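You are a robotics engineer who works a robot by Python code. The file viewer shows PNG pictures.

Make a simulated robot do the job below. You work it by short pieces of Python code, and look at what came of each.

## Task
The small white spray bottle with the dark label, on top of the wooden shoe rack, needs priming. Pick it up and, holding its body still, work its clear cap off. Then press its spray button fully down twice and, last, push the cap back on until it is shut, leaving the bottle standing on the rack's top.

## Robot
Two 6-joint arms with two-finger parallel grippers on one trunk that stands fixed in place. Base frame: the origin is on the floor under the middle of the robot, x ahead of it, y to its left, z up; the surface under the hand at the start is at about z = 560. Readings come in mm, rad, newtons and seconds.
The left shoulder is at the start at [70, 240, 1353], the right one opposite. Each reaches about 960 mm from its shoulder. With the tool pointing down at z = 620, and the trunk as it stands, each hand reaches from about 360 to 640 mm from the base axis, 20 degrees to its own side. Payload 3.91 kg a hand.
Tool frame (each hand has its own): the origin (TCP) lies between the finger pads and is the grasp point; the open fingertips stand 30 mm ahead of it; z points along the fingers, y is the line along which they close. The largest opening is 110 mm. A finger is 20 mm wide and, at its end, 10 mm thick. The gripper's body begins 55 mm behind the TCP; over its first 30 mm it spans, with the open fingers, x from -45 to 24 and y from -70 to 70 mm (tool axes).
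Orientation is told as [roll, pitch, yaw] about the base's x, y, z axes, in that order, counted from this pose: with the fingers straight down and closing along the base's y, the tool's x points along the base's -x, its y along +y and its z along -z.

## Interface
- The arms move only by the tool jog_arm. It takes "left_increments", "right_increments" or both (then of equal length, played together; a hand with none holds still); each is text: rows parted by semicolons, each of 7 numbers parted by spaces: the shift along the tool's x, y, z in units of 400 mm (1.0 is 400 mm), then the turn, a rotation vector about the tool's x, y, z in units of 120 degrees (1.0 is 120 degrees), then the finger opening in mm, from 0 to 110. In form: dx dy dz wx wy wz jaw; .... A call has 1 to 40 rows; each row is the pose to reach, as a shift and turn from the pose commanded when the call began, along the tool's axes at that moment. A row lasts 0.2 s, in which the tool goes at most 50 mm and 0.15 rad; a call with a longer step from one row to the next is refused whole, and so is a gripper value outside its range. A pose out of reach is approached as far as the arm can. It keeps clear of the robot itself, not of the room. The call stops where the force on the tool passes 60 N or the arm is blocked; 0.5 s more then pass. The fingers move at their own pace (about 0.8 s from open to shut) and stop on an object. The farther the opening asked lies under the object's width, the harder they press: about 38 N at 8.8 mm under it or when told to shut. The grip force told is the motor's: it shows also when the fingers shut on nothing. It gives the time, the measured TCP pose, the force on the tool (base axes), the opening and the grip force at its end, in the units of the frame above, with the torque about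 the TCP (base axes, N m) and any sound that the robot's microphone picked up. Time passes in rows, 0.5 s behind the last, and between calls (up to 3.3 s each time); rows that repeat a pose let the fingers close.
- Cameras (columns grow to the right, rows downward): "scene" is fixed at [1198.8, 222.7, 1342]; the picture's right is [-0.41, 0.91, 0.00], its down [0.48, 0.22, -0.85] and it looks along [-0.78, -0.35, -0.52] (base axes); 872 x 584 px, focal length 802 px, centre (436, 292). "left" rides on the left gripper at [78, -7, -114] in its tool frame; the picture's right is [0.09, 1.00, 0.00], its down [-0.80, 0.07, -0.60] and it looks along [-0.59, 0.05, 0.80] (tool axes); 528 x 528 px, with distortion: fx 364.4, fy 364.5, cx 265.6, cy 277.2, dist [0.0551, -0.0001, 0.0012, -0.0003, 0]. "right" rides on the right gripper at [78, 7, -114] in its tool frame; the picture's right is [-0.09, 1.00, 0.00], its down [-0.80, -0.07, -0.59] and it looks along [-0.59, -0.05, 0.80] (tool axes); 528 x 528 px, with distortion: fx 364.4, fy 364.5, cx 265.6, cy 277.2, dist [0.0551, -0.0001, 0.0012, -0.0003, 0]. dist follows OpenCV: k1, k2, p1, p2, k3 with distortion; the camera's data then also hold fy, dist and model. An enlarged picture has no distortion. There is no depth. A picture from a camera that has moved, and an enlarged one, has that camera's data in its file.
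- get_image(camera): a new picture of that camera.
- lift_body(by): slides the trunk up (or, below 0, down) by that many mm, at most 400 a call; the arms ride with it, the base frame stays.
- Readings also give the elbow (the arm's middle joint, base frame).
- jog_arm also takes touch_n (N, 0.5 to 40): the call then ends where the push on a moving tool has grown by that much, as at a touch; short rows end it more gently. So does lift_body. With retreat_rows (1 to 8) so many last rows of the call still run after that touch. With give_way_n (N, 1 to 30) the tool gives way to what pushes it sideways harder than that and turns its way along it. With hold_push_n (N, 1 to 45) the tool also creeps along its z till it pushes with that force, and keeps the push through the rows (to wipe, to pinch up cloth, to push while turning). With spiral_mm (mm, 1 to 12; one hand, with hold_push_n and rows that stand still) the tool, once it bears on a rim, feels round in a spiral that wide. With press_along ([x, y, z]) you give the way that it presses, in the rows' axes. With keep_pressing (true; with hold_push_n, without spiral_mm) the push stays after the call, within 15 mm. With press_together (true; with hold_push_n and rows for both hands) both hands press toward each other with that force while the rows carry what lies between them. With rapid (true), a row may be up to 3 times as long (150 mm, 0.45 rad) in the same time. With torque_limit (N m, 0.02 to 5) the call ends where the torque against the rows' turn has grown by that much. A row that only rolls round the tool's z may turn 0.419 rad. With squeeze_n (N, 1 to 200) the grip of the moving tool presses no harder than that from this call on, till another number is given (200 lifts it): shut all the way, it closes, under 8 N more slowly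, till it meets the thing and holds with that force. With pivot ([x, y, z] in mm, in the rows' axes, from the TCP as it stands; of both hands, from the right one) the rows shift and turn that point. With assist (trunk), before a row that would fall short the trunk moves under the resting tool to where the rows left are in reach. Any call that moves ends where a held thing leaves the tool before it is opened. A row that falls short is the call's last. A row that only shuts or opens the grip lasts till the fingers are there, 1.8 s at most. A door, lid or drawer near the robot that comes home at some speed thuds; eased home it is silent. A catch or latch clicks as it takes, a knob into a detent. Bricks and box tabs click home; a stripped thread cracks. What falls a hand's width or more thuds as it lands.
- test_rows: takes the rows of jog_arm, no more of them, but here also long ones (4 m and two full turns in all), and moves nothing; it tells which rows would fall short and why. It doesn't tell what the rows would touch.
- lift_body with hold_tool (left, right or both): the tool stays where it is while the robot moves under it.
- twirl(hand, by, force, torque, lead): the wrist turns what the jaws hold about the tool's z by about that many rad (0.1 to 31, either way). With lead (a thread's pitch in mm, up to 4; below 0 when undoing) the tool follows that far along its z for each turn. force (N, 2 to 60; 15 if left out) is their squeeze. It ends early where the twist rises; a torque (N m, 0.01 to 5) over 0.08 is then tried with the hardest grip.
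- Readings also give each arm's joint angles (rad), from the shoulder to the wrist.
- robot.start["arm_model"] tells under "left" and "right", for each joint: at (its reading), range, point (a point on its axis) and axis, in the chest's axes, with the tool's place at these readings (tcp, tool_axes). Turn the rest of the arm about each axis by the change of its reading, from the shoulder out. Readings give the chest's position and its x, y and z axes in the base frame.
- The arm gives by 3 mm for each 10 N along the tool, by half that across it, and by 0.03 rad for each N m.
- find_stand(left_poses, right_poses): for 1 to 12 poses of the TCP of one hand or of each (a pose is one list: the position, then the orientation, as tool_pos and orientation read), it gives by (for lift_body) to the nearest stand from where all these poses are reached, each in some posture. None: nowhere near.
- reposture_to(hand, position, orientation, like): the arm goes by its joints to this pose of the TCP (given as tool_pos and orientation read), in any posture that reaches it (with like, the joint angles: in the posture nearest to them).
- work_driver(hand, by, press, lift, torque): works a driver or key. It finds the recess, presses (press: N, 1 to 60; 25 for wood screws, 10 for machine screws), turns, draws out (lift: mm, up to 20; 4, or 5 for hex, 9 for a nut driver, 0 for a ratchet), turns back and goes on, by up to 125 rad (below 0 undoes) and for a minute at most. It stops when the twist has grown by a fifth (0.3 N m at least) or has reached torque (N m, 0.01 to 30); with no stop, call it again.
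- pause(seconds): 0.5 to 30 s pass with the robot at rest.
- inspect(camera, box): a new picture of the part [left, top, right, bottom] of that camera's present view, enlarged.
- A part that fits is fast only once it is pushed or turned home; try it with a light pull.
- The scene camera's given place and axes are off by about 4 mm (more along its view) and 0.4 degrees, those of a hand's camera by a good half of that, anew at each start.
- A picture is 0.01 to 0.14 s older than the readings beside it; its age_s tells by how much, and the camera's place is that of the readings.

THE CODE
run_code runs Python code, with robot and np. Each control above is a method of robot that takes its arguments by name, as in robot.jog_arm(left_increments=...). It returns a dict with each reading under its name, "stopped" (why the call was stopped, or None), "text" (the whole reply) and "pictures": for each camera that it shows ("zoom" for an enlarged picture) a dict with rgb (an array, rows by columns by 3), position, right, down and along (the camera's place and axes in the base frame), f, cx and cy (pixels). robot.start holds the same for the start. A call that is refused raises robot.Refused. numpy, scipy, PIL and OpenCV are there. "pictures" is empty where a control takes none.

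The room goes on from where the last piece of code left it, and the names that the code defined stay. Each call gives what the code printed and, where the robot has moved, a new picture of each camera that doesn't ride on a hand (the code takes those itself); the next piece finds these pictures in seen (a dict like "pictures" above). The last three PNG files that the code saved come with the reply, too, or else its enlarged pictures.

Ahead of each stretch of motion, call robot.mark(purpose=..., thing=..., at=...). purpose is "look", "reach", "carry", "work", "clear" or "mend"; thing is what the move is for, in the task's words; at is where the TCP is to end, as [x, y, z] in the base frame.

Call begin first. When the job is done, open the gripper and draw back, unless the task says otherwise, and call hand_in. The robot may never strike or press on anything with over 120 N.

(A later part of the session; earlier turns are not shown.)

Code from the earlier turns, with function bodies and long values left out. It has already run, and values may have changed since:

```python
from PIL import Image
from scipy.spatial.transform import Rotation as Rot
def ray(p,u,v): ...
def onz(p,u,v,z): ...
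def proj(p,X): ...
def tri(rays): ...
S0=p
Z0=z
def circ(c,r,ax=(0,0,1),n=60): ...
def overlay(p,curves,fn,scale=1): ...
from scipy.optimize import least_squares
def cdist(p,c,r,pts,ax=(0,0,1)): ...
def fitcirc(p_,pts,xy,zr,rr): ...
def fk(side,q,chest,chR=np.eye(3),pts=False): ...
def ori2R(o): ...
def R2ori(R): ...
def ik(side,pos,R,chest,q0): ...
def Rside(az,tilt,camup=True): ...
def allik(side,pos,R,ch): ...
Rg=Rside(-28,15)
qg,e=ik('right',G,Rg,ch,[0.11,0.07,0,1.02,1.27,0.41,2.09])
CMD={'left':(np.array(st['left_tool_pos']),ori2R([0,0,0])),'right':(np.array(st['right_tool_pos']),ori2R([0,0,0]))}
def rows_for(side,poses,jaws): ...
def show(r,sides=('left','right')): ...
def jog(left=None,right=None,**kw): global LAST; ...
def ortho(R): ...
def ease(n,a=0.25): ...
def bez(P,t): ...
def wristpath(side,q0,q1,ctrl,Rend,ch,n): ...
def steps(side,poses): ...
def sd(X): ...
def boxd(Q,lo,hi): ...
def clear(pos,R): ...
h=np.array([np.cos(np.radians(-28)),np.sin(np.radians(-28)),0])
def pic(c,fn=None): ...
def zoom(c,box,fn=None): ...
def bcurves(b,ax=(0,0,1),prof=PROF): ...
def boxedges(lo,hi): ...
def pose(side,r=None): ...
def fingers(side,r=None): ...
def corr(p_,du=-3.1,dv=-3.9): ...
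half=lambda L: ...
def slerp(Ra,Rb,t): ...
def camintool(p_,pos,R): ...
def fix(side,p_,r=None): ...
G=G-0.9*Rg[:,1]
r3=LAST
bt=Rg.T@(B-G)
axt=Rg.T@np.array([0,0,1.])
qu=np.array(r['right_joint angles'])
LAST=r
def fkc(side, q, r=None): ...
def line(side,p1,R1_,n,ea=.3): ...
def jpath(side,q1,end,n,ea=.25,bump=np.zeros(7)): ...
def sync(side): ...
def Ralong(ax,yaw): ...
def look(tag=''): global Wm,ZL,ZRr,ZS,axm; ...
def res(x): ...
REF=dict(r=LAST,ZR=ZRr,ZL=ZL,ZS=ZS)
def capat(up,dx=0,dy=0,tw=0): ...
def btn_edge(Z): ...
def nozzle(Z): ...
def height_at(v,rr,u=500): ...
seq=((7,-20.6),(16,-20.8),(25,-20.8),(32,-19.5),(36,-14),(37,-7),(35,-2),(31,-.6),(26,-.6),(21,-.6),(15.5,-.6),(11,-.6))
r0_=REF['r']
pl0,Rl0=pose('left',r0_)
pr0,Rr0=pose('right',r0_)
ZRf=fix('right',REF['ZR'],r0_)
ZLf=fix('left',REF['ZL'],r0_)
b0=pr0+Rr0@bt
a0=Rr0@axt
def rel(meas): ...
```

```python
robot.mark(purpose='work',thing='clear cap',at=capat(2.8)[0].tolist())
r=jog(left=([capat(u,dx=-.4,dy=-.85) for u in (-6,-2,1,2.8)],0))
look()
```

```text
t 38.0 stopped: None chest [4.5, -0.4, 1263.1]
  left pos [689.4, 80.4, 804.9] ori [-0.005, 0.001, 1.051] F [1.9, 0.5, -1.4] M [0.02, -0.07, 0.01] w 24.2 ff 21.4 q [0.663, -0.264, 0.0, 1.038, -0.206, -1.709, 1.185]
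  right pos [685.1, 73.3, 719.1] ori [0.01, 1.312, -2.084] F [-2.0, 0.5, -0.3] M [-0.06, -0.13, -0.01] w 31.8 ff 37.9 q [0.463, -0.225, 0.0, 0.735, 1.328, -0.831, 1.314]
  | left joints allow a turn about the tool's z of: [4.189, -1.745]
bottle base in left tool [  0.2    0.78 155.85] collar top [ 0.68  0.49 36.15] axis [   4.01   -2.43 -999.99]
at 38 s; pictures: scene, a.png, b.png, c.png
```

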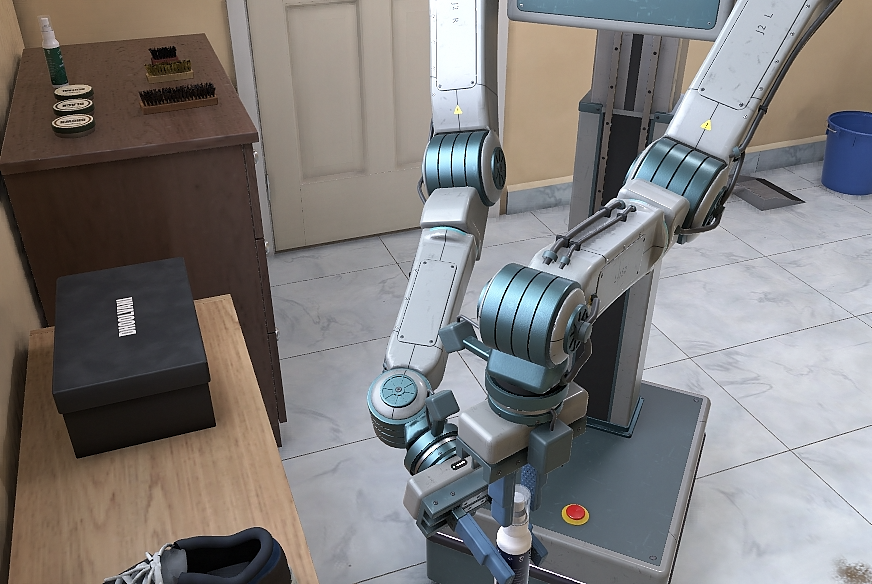

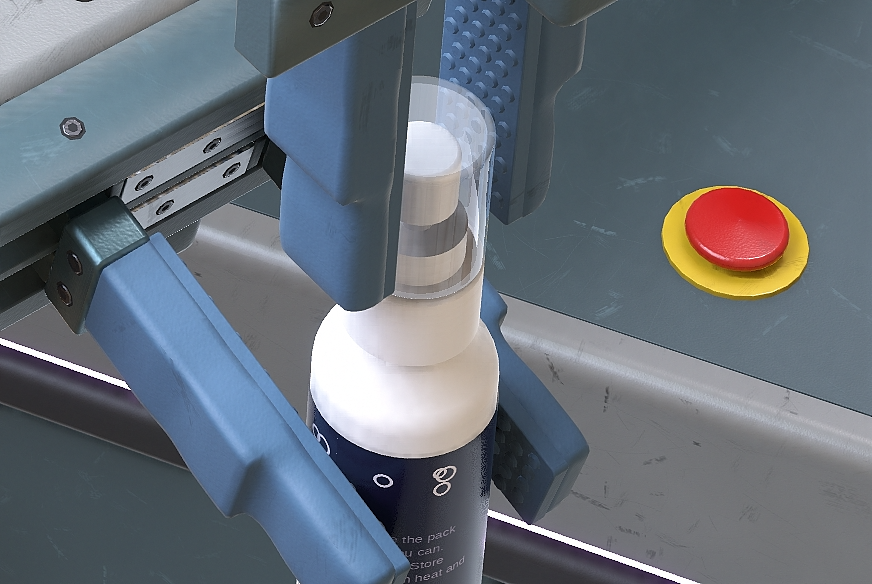

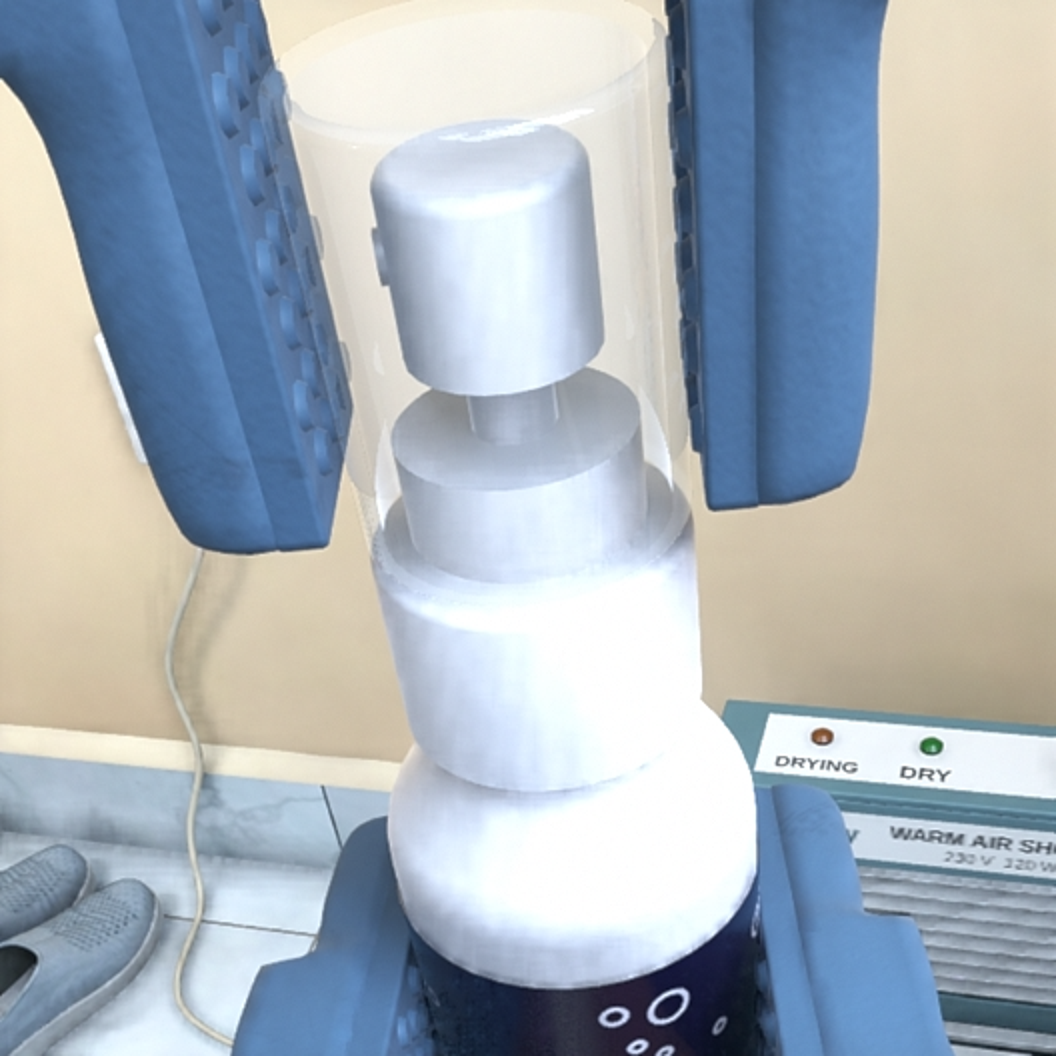

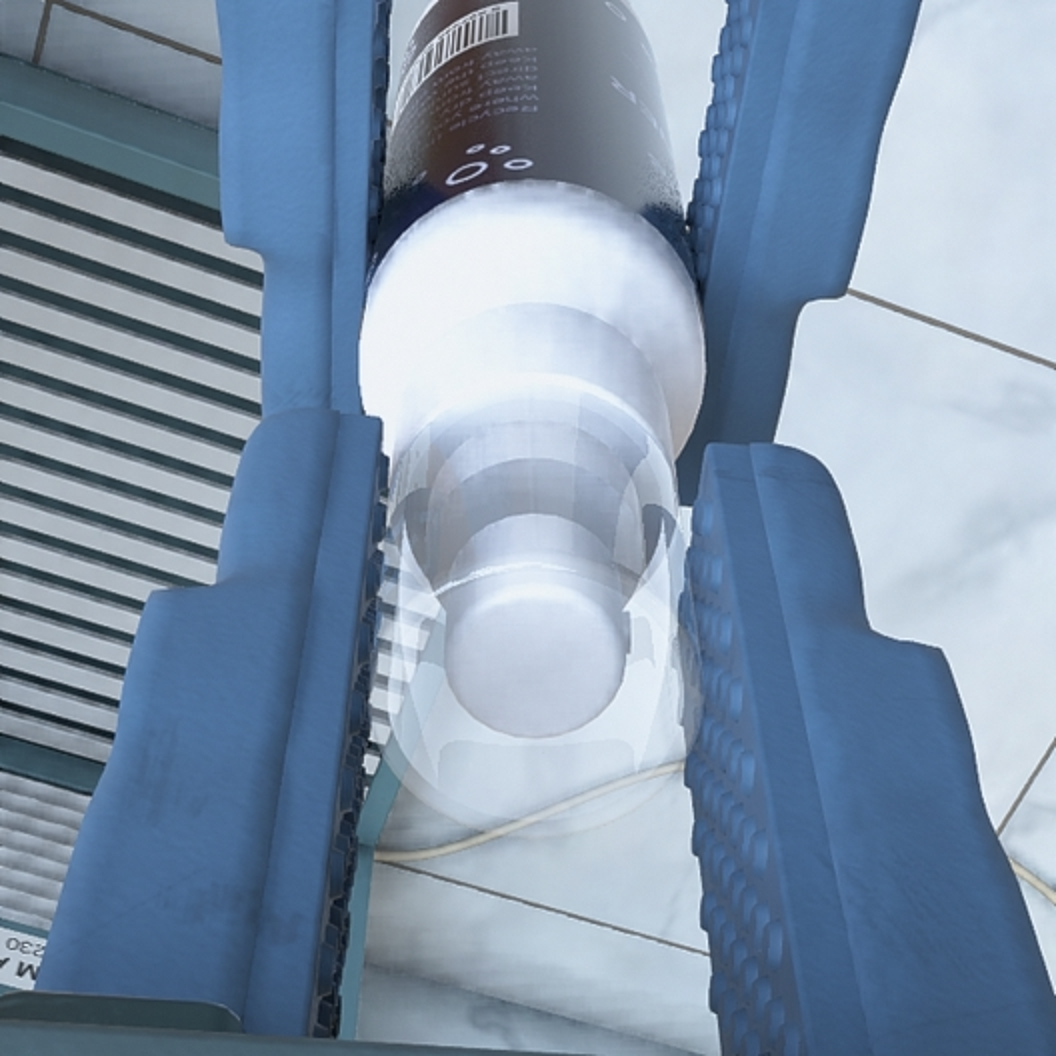

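```python
p0,R0_=CMD['left']; AWAY=np.array([705,170,880.])
robot.mark(purpose='clear',thing='clear cap',at=AWAY.tolist())
pl=[(p0,R0_)]+[(bez([p0,p0+[0,0,55],p0+[0,0,80],AWAY],t),R0_) for t in ease(8,.3)]
r=jog(left=(pl,50))
sync('right')
ch=np.array(r['chest position'])
ABOVE=G+[0,0,12]
qa,e=ik('right',ABOVE,Rg,ch,qg); q0=np.array(r['right_joint angles']); print(q0,qa,qu)
def jbez(side,mids,q1,end,n,ea=.25):
    q0=np.array(LAST[side+'_joint angles']); a1,b1,a0,b0=fkc(side,q1); out=[]
    d0=CMD[side][0]-a0; d1=end[0]-a1; w0=Rot.from_matrix(CMD[side][1]@b0.T).as_rotvec(); w1=Rot.from_matrix(end[1]@b1.T).as_rotvec()
    for t in ease(n,ea):
        a,b,_,_=fkc(side,bez([q0]+mids+[q1],t))
        out.append((a+d0+(d1-d0)*t,Rot.from_rotvec(w0+(w1-w0)*t).as_matrix()@b))
    return out
mids=[np.array([-0.02,-0.19,0,1.36,1.55,-0.33,1.3]),np.array([-0.30,-0.03,0,1.75,1.75,0.55,1.4])]
path=jbez('right',mids,qa,(ABOVE,Rg),24)
for a,b in path: print(sd(a+b@bt),round(np.degrees(np.arccos(min(1,(b@axt)[2]))),1),clear(a,b))
print(steps('right',path))
print(robot.test_rows(right_increments=rows_for('right',path,0))['text'])
ZRr=zoom('right',[110,0,380,270]); Image.fromarray(ZRr['rgb']).resize((1056,1056),Image.BICUBIC).save('b.png')
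```

```text
t 40.9 stopped: None chest [4.6, -0.1, 1263.1]
  left pos [704.8, 171.3, 879.5] ori [-0.005, 0.003, 1.051] F [0.1, 0.3, 0.2] M [0.02, -0.01, 0.0] w 49.8 ff 0.0 q [0.724, -0.119, 0.0, 1.183, -0.089, -1.902, 1.1]
  right pos [685.5, 73.5, 718.6] ori [-0.007, 1.312, -2.1] F [-0.4, 0.7, -0.4] M [-0.01, 0.0, 0.01] w 31.8 ff 37.3 q [0.464, -0.225, 0.0, 0.731, 1.328, -0.831, 1.316]
  | left joints allow a turn about the tool's z of: [4.014, -1.92]
[ 0.46 -0.23  0.    0.73  1.33 -0.83  1.32] [0.1  0.04 0.   1.04 1.35 0.47 1.99] [-0.19 -0.06  0.    1.54  1.65  0.48  1.55]
[[ 542.02 -164.96  647.84]] 0.4 {'box': 272, 'rack': 158, 'shoe': 86, 'bottle': 172}
[[ 537.04 -160.74  646.51]] 0.8 {'box': 265, 'rack': 157, 'shoe': 89, 'bottle': 169}
[[ 528.69 -153.89  644.77]] 1.4 {'box': 255, 'rack': 155, 'shoe': 92, 'bottle': 167}
[[ 515.99 -143.95  642.91]] 2.0 {'box': 243, 'rack': 151, 'shoe': 88, 'bottle': 165}
[[ 497.74 -130.62  641.25]] 2.7 {'box': 231, 'rack': 137, 'shoe': 82, 'bottle': 168}
[[ 473.3  -114.28  640.1 ]] 3.2 {'box': 220, 'rack': 122, 'shoe': 75, 'bottle': 177}
[[445.63 -97.54 639.62]] 3.5 {'box': 214, 'rack': 108, 'shoe': 68, 'bottle': 180}
[[416.06 -81.37 639.61]] 3.6 {'box': 213, 'rack': 97, 'shoe': 63, 'bottle': 162}
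[[385.47 -66.17 639.82]] 3.5 {'box': 214, 'rack': 88, 'shoe': 55, 'bottle': 150}
[[354.75 -52.16 639.99]] 3.3 {'box': 198, 'rack': 82, 'shoe': 43, 'bottle': 128}
[[324.74 -39.35 639.86]] 3.1 {'box': 179, 'rack': 78, 'shoe': 31, 'bottle': 114}
[[296.22 -27.6  639.17]] 2.8 {'box': 163, 'rack': 76, 'shoe': 31, 'bottle': 107}
[[269.84 -16.61 637.69]] 2.6 {'box': 141, 'rack': 74, 'shoe': 40, 'bottle': 90}
[[246.17  -6.02 635.24]] 2.3 {'box': 122, 'rack': 70, 'shoe': 48, 'bottle': 65}
[[225.68   4.59 631.65]] 2.2 {'box': 107, 'rack': 67, 'shoe': 60, 'bottle': 44}
[[208.75  15.63 626.79]] 2.0 {'box': 95, 'rack': 62, 'shoe': 75, 'bottle': 30}
[[195.71  27.48 620.56]] 1.8 {'box': 83, 'rack': 56, 'shoe': 88, 'bottle': 19}
[[186.82  40.38 612.88]] 1.6 {'box': 72, 'rack': 48, 'shoe': 96, 'bottle': 7}
[[182.37  54.12 603.9 ]] 1.4 {'box': 60, 'rack': 39, 'shoe': 101, 'bottle': 0}
[[181.97  66.57 595.07]] 1.2 {'box': 49, 'rack': 31, 'shoe': 94, 'bottle': 0}
[[183.91  76.9  587.18]] 0.8 {'box': 42, 'rack': 23, 'shoe': 87, 'bottle': 0}
[[186.65  84.72 580.78]] 0.5 {'box': 39, 'rack': 16, 'shoe': 83, 'bottle': 0}
[[189.07  89.9  576.29]] 0.2 {'box': 40, 'rack': 12, 'shoe': 79, 'bottle': 0}
[[190.44  92.44 574.  ]] 0.0 {'box': 40, 'rack': 10, 'shoe': 78, 'bottle': 0}
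(np.float64(32.80726212957523), 0.11790106309008937)
right hand would fall short: row 4, 5 (row 4: the arm would meet the robot's body; short by 15.0 mm and 0.07 rad; another posture of the arm reaches the last pose; with assist the robot looks for a place from which the rows are in reach)
at 41 s; pictures: scene, b.png
```

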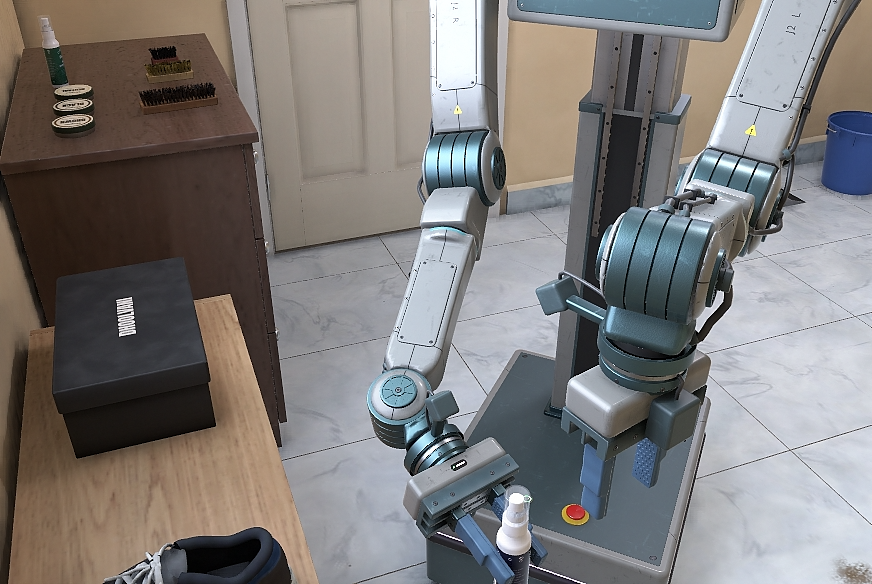

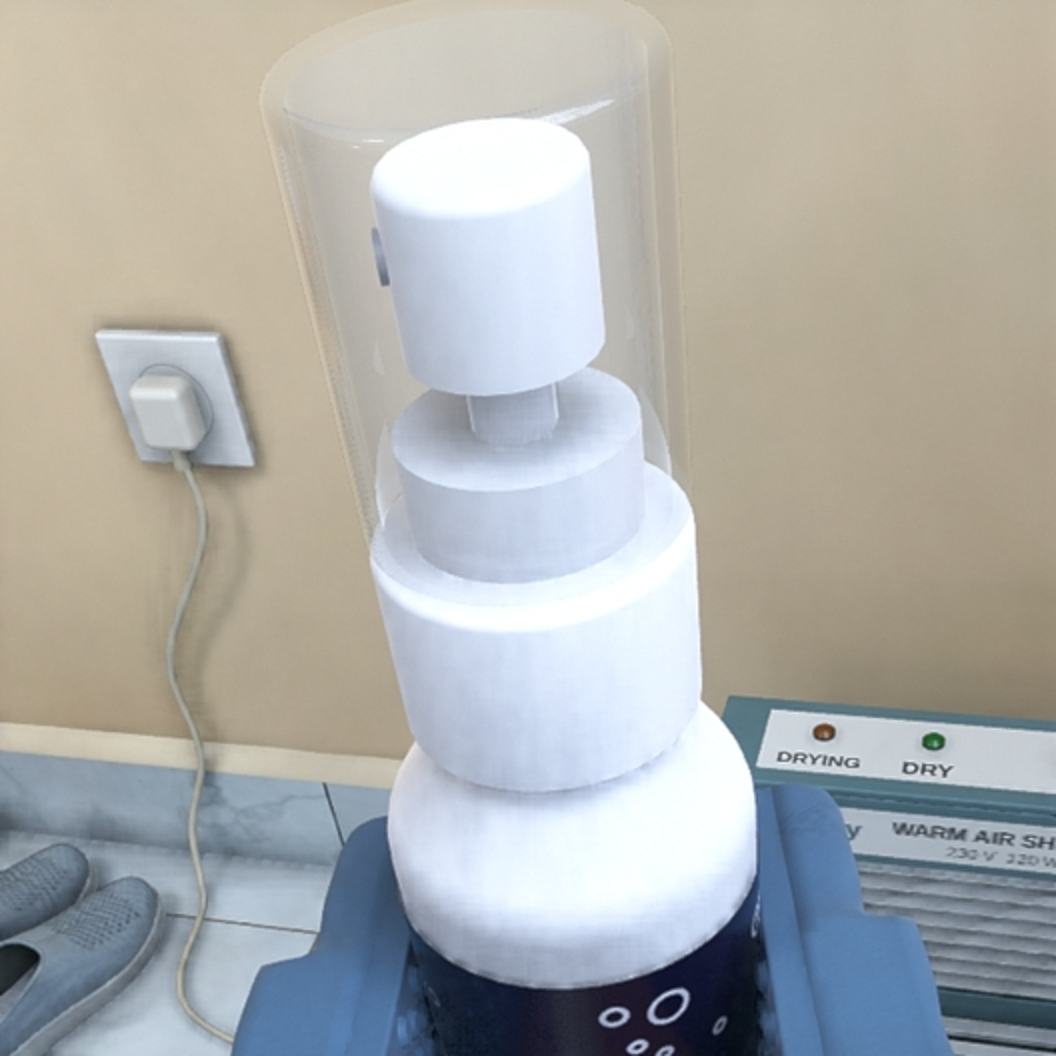

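```python
mids=[np.array([0.0,-0.14,0,1.34,1.55,-0.42,1.3]),np.array([-0.33,-0.07,0,1.78,1.75,0.52,1.4])]
for n in (22,23,24,25,26):
    path=jbez('right',mids,qa,(ABOVE,Rg),n)
    print(n,steps('right',path),{k:min(clear(a,b)[k] for a,b in path) for k in ('box','shoe','rack')},max(np.degrees(np.arccos(min(1,(b@axt)[2]))) for a,b in path))
    print('   q6',np.array([bez([q0]+mids+[qa],t)[5] for t in ease(n)])[8:15])
    print('  ',robot.test_rows(right_increments=rows_for('right',path,0))['text'])
```

```text
22 (np.float64(33.68640577442729), 0.12196512217977172) {'box': 40, 'shoe': 31, 'rack': 10} 3.812501103312449
   q6 [-0.21 -0.11 -0.01  0.09  0.17  0.25  0.32]
   every row is in reach
23 (np.float64(32.175765907525424), 0.11673713074734149) {'box': 40, 'shoe': 30, 'rack': 10} 3.8374017762321615
   q6 [-0.25 -0.15 -0.05  0.04  0.13  0.21  0.28]
   every row is in reach
24 (np.float64(30.89471077010234), 0.1118447659161094) {'box': 40, 'shoe': 31, 'rack': 10} 3.838895982225175
   q6 [-0.29 -0.19 -0.1  -0.01  0.08  0.16  0.23]
   every row is in reach
25 (np.float64(29.647538987034718), 0.1072959838093308) {'box': 40, 'shoe': 30, 'rack': 10} 3.8172212656173246
   q6 [-0.32 -0.23 -0.14 -0.05  0.03  0.12  0.19]
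   every row is in reach
26 (np.float64(28.489687974870595), 0.10326331098990539) {'box': 40, 'shoe': 31, 'rack': 10} 3.8388670278275647
   q6 [-0.35 -0.26 -0.18 -0.09 -0.01  0.07  0.15]
   every row is in reach
at 41 s; pictures: scene
```

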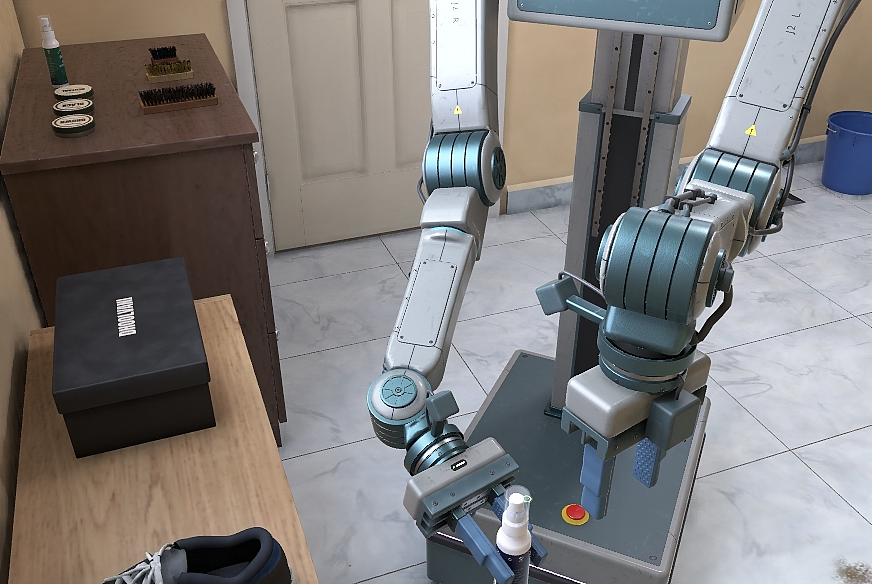

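```python
best=None
for n in (21,22,23,24):
    for ea in (.2,.25,.3):
        q6=np.array([bez([q0]+mids+[qa],t)[5] for t in ease(n,ea)]); m=np.abs(np.r_[q6,(q6[1:]+q6[:-1])/2]).min()
        if best is None or m>best[0]: best=(m,n,ea)
print(best)
path=jbez('right',mids,qa,(ABOVE,Rg),best[1],best[2])
t=robot.test_rows(right_increments=rows_for('right',path,0))['text']; print(t,steps('right',path))
if 'short' not in t:
    robot.mark(purpose='carry',thing='small white spray bottle',at=G.tolist())
    r=jog(right=(path,0))
    pg,Rg3=pose('right',r3); pn,Rn=pose('right'); print(pn-pg,1000*Rot.from_matrix(Rn@Rg3.T).as_rotvec())
    R6=pic('right','b.png')
```

```text
(np.float64(0.0083399629024008), 21, 0.3)
every row is in reach (np.float64(37.300638626069095), 0.13496294933184913)
t 45.8 stopped: None chest [3.5, -0.2, 1263.6]
  left pos [704.5, 171.6, 879.1] ori [-0.003, 0.001, 1.051] F [-0.7, -0.4, -0.9] M [0.0, 0.01, -0.01] w 49.8 ff 0.2 q [0.724, -0.119, 0.0, 1.182, -0.091, -1.902, 1.1]
  right pos [616.6, -350.1, 647.8] ori [-0.002, 1.311, 2.652] F [-0.8, -0.9, -0.2] M [0.02, 0.0, 0.02] w 31.8 ff 38.2 q [0.096, 0.04, 0.0, 1.072, 1.381, 0.464, 1.962]
  | right joints allow a turn about the tool's z of: [1.047, -4.887]
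[ 0.2 -0.1 15.8] [-0.47 -0.88 -3.  ]
at 46 s; pictures: scene, b.png
```

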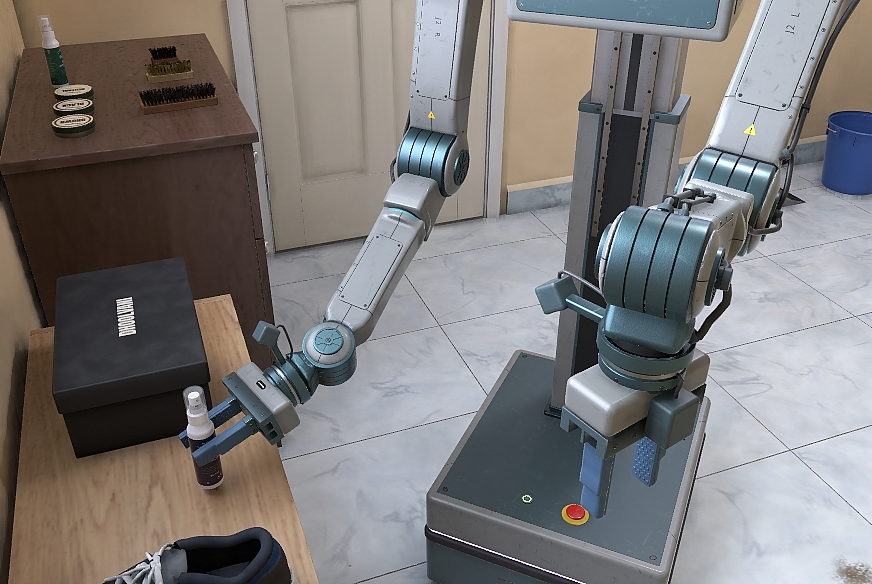

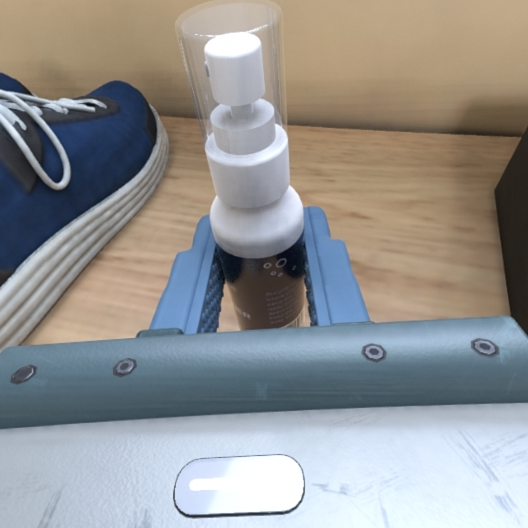

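```python
sync('right'); p0,R0_=CMD['right']
robot.mark(purpose='carry',thing='small white spray bottle',at=pg.tolist())
r=jog(right=([(p0-[0,0,d],R0_) for d in (4,8,11.5,14,15.5,17,18.2)],0),touch_n=4)
```

```text
t 47.8 stopped: stopped in row 7 (right hand): the force on the tool changed by as much as was asked; the commanded pose now lies on the row's line, as far along as the tool got chest [3.3, -0.1, 1263.5]
  left pos [704.7, 171.7, 879.1] ori [-0.003, 0.001, 1.051] F [0.5, -0.7, 0.0] M [0.0, 0.03, -0.03] w 49.8 ff 0.0 q [0.724, -0.119, 0.0, 1.18, -0.091, -1.902, 1.1]
  right pos [614.7, -349.7, 631.3] ori [-0.006, 1.312, 2.647] F [1.1, -0.3, 1.7] M [-0.01, -0.05, 0.0] w 31.8 ff 37.8 q [0.112, 0.038, 0.0, 1.002, 1.274, 0.478, 2.077]
  | right joints allow a turn about the tool's z of: [0.873, -5.061]
  | stopped in row 7 (right hand): the force on the tool changed by as much as was asked; the commanded pose now lies on the row's line, as far along as the tool got
at 48 s; pictures: scene
```

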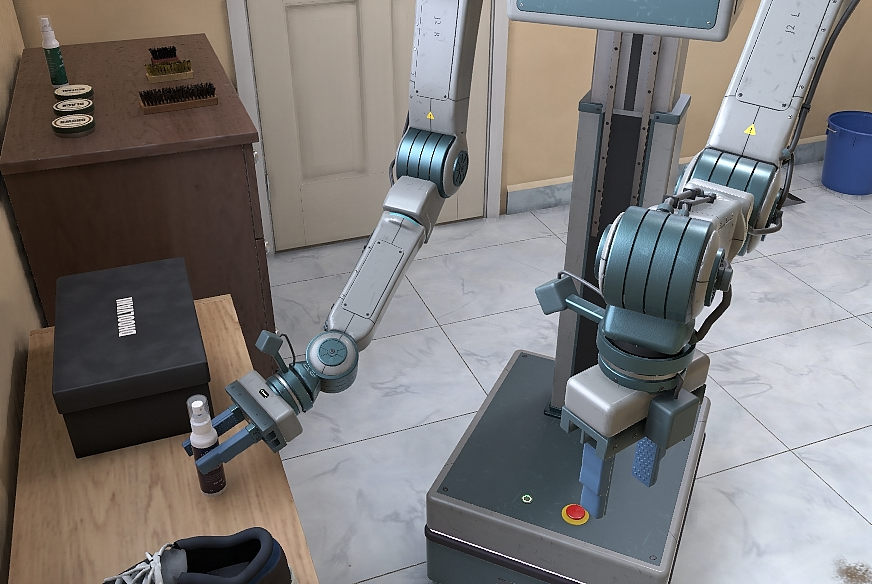

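```python
p0,R0_=CMD['right']; OUT=p0-150*h+[0,0,65]
pl=[(p0,R0_)]+[(bez([p0,p0-80*R0_[:,2],OUT],t),R0_) for t in ease(9,.3)]
t=robot.test_rows(right_increments=rows_for('right',pl,66))['text']; print(t)
if 'short' not in t:
    robot.mark(purpose='clear',thing='small white spray bottle',at=OUT.tolist())
    r=jog(right=(pl,66))
    Zf=zoom('scene',[145,380,275,510])
    Image.fromarray(np.hstack([Z0['rgb'][:,230:630],Zf['rgb'][:,230:630]])).save('a.png')
    pic('right','b.png')
    Sf=pic('scene'); Image.fromarray(np.clip(np.abs(Sf['rgb'].astype(int)-S0['rgb'])*3,0,255).astype('uint8')).save('c.png')
```

```text
every row is in reach
t 50.6 stopped: None chest [2.4, 0.1, 1262.7]
  left pos [704.5, 172.0, 879.2] ori [-0.003, 0.001, 1.051] F [-0.2, 0.1, 0.2] M [0.03, -0.01, 0.0] w 49.8 ff 0.0 q [0.726, -0.119, 0.0, 1.178, -0.089, -1.901, 1.1]
  right pos [482.8, -278.8, 696.6] ori [-0.002, 1.312, 2.651] F [-0.1, -0.6, -0.1] M [-0.01, 0.05, 0.02] w 65.8 ff 0.0 q [-0.276, -0.108, 0.0, 1.564, 1.48, 0.471, 1.688]
  | right joints allow a turn about the tool's z of: [1.222, -4.712]
at 51 s; pictures: scene, a.png, b.png, c.png
```

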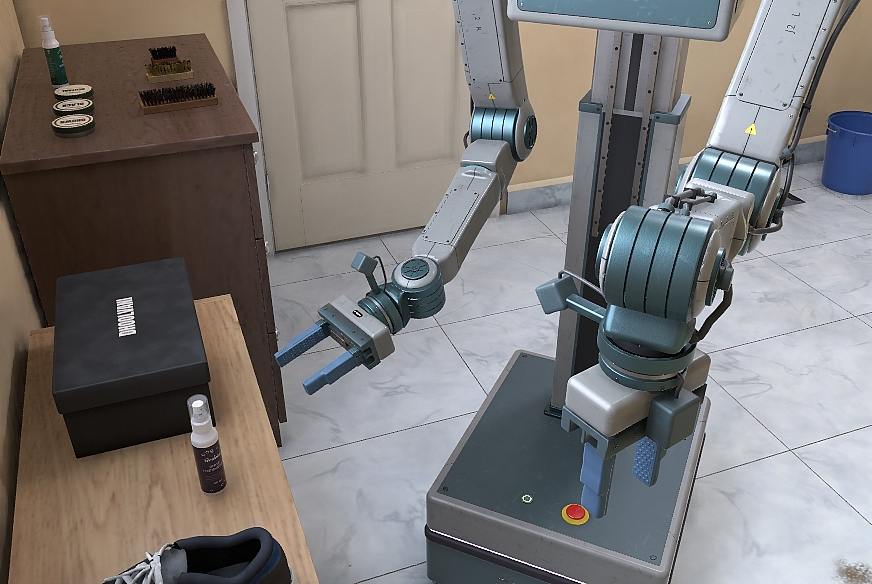

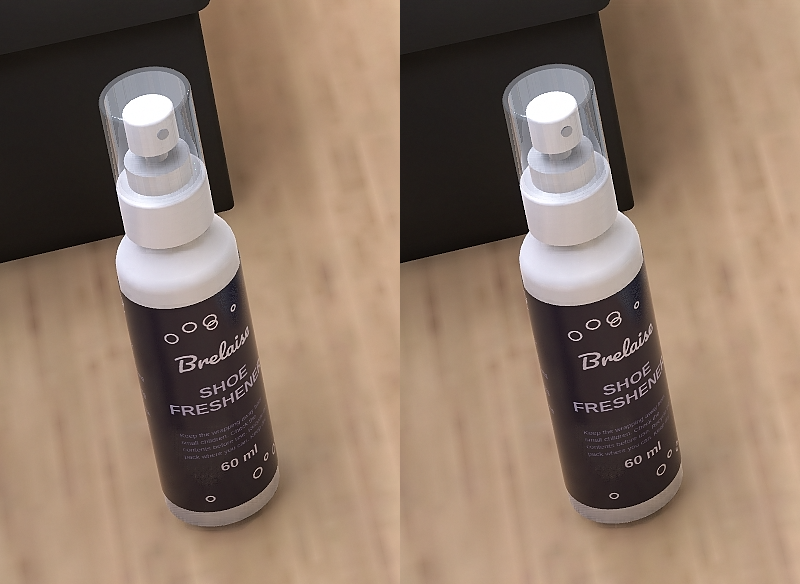

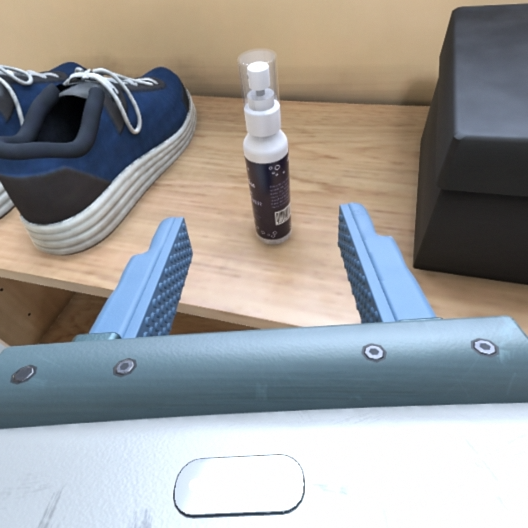

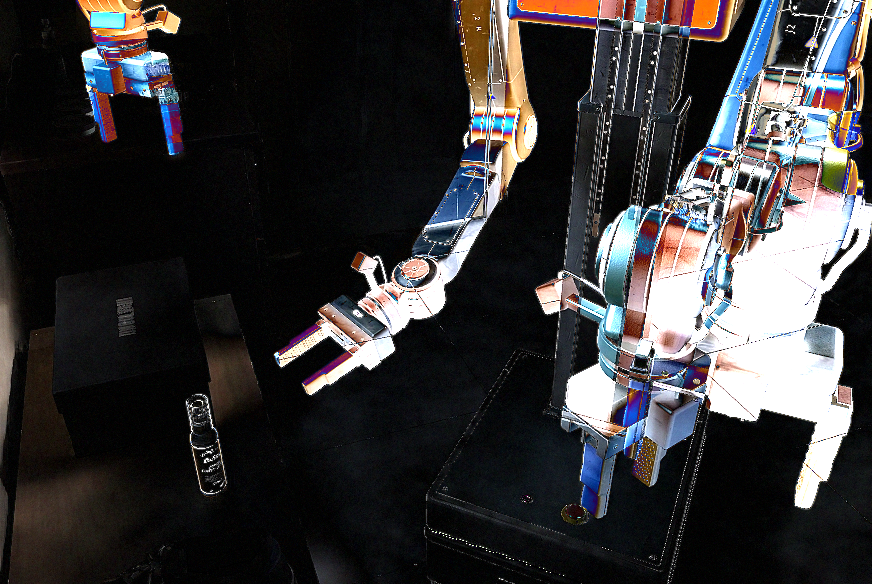

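Request:
hand_in()

```text
Handed in.
```

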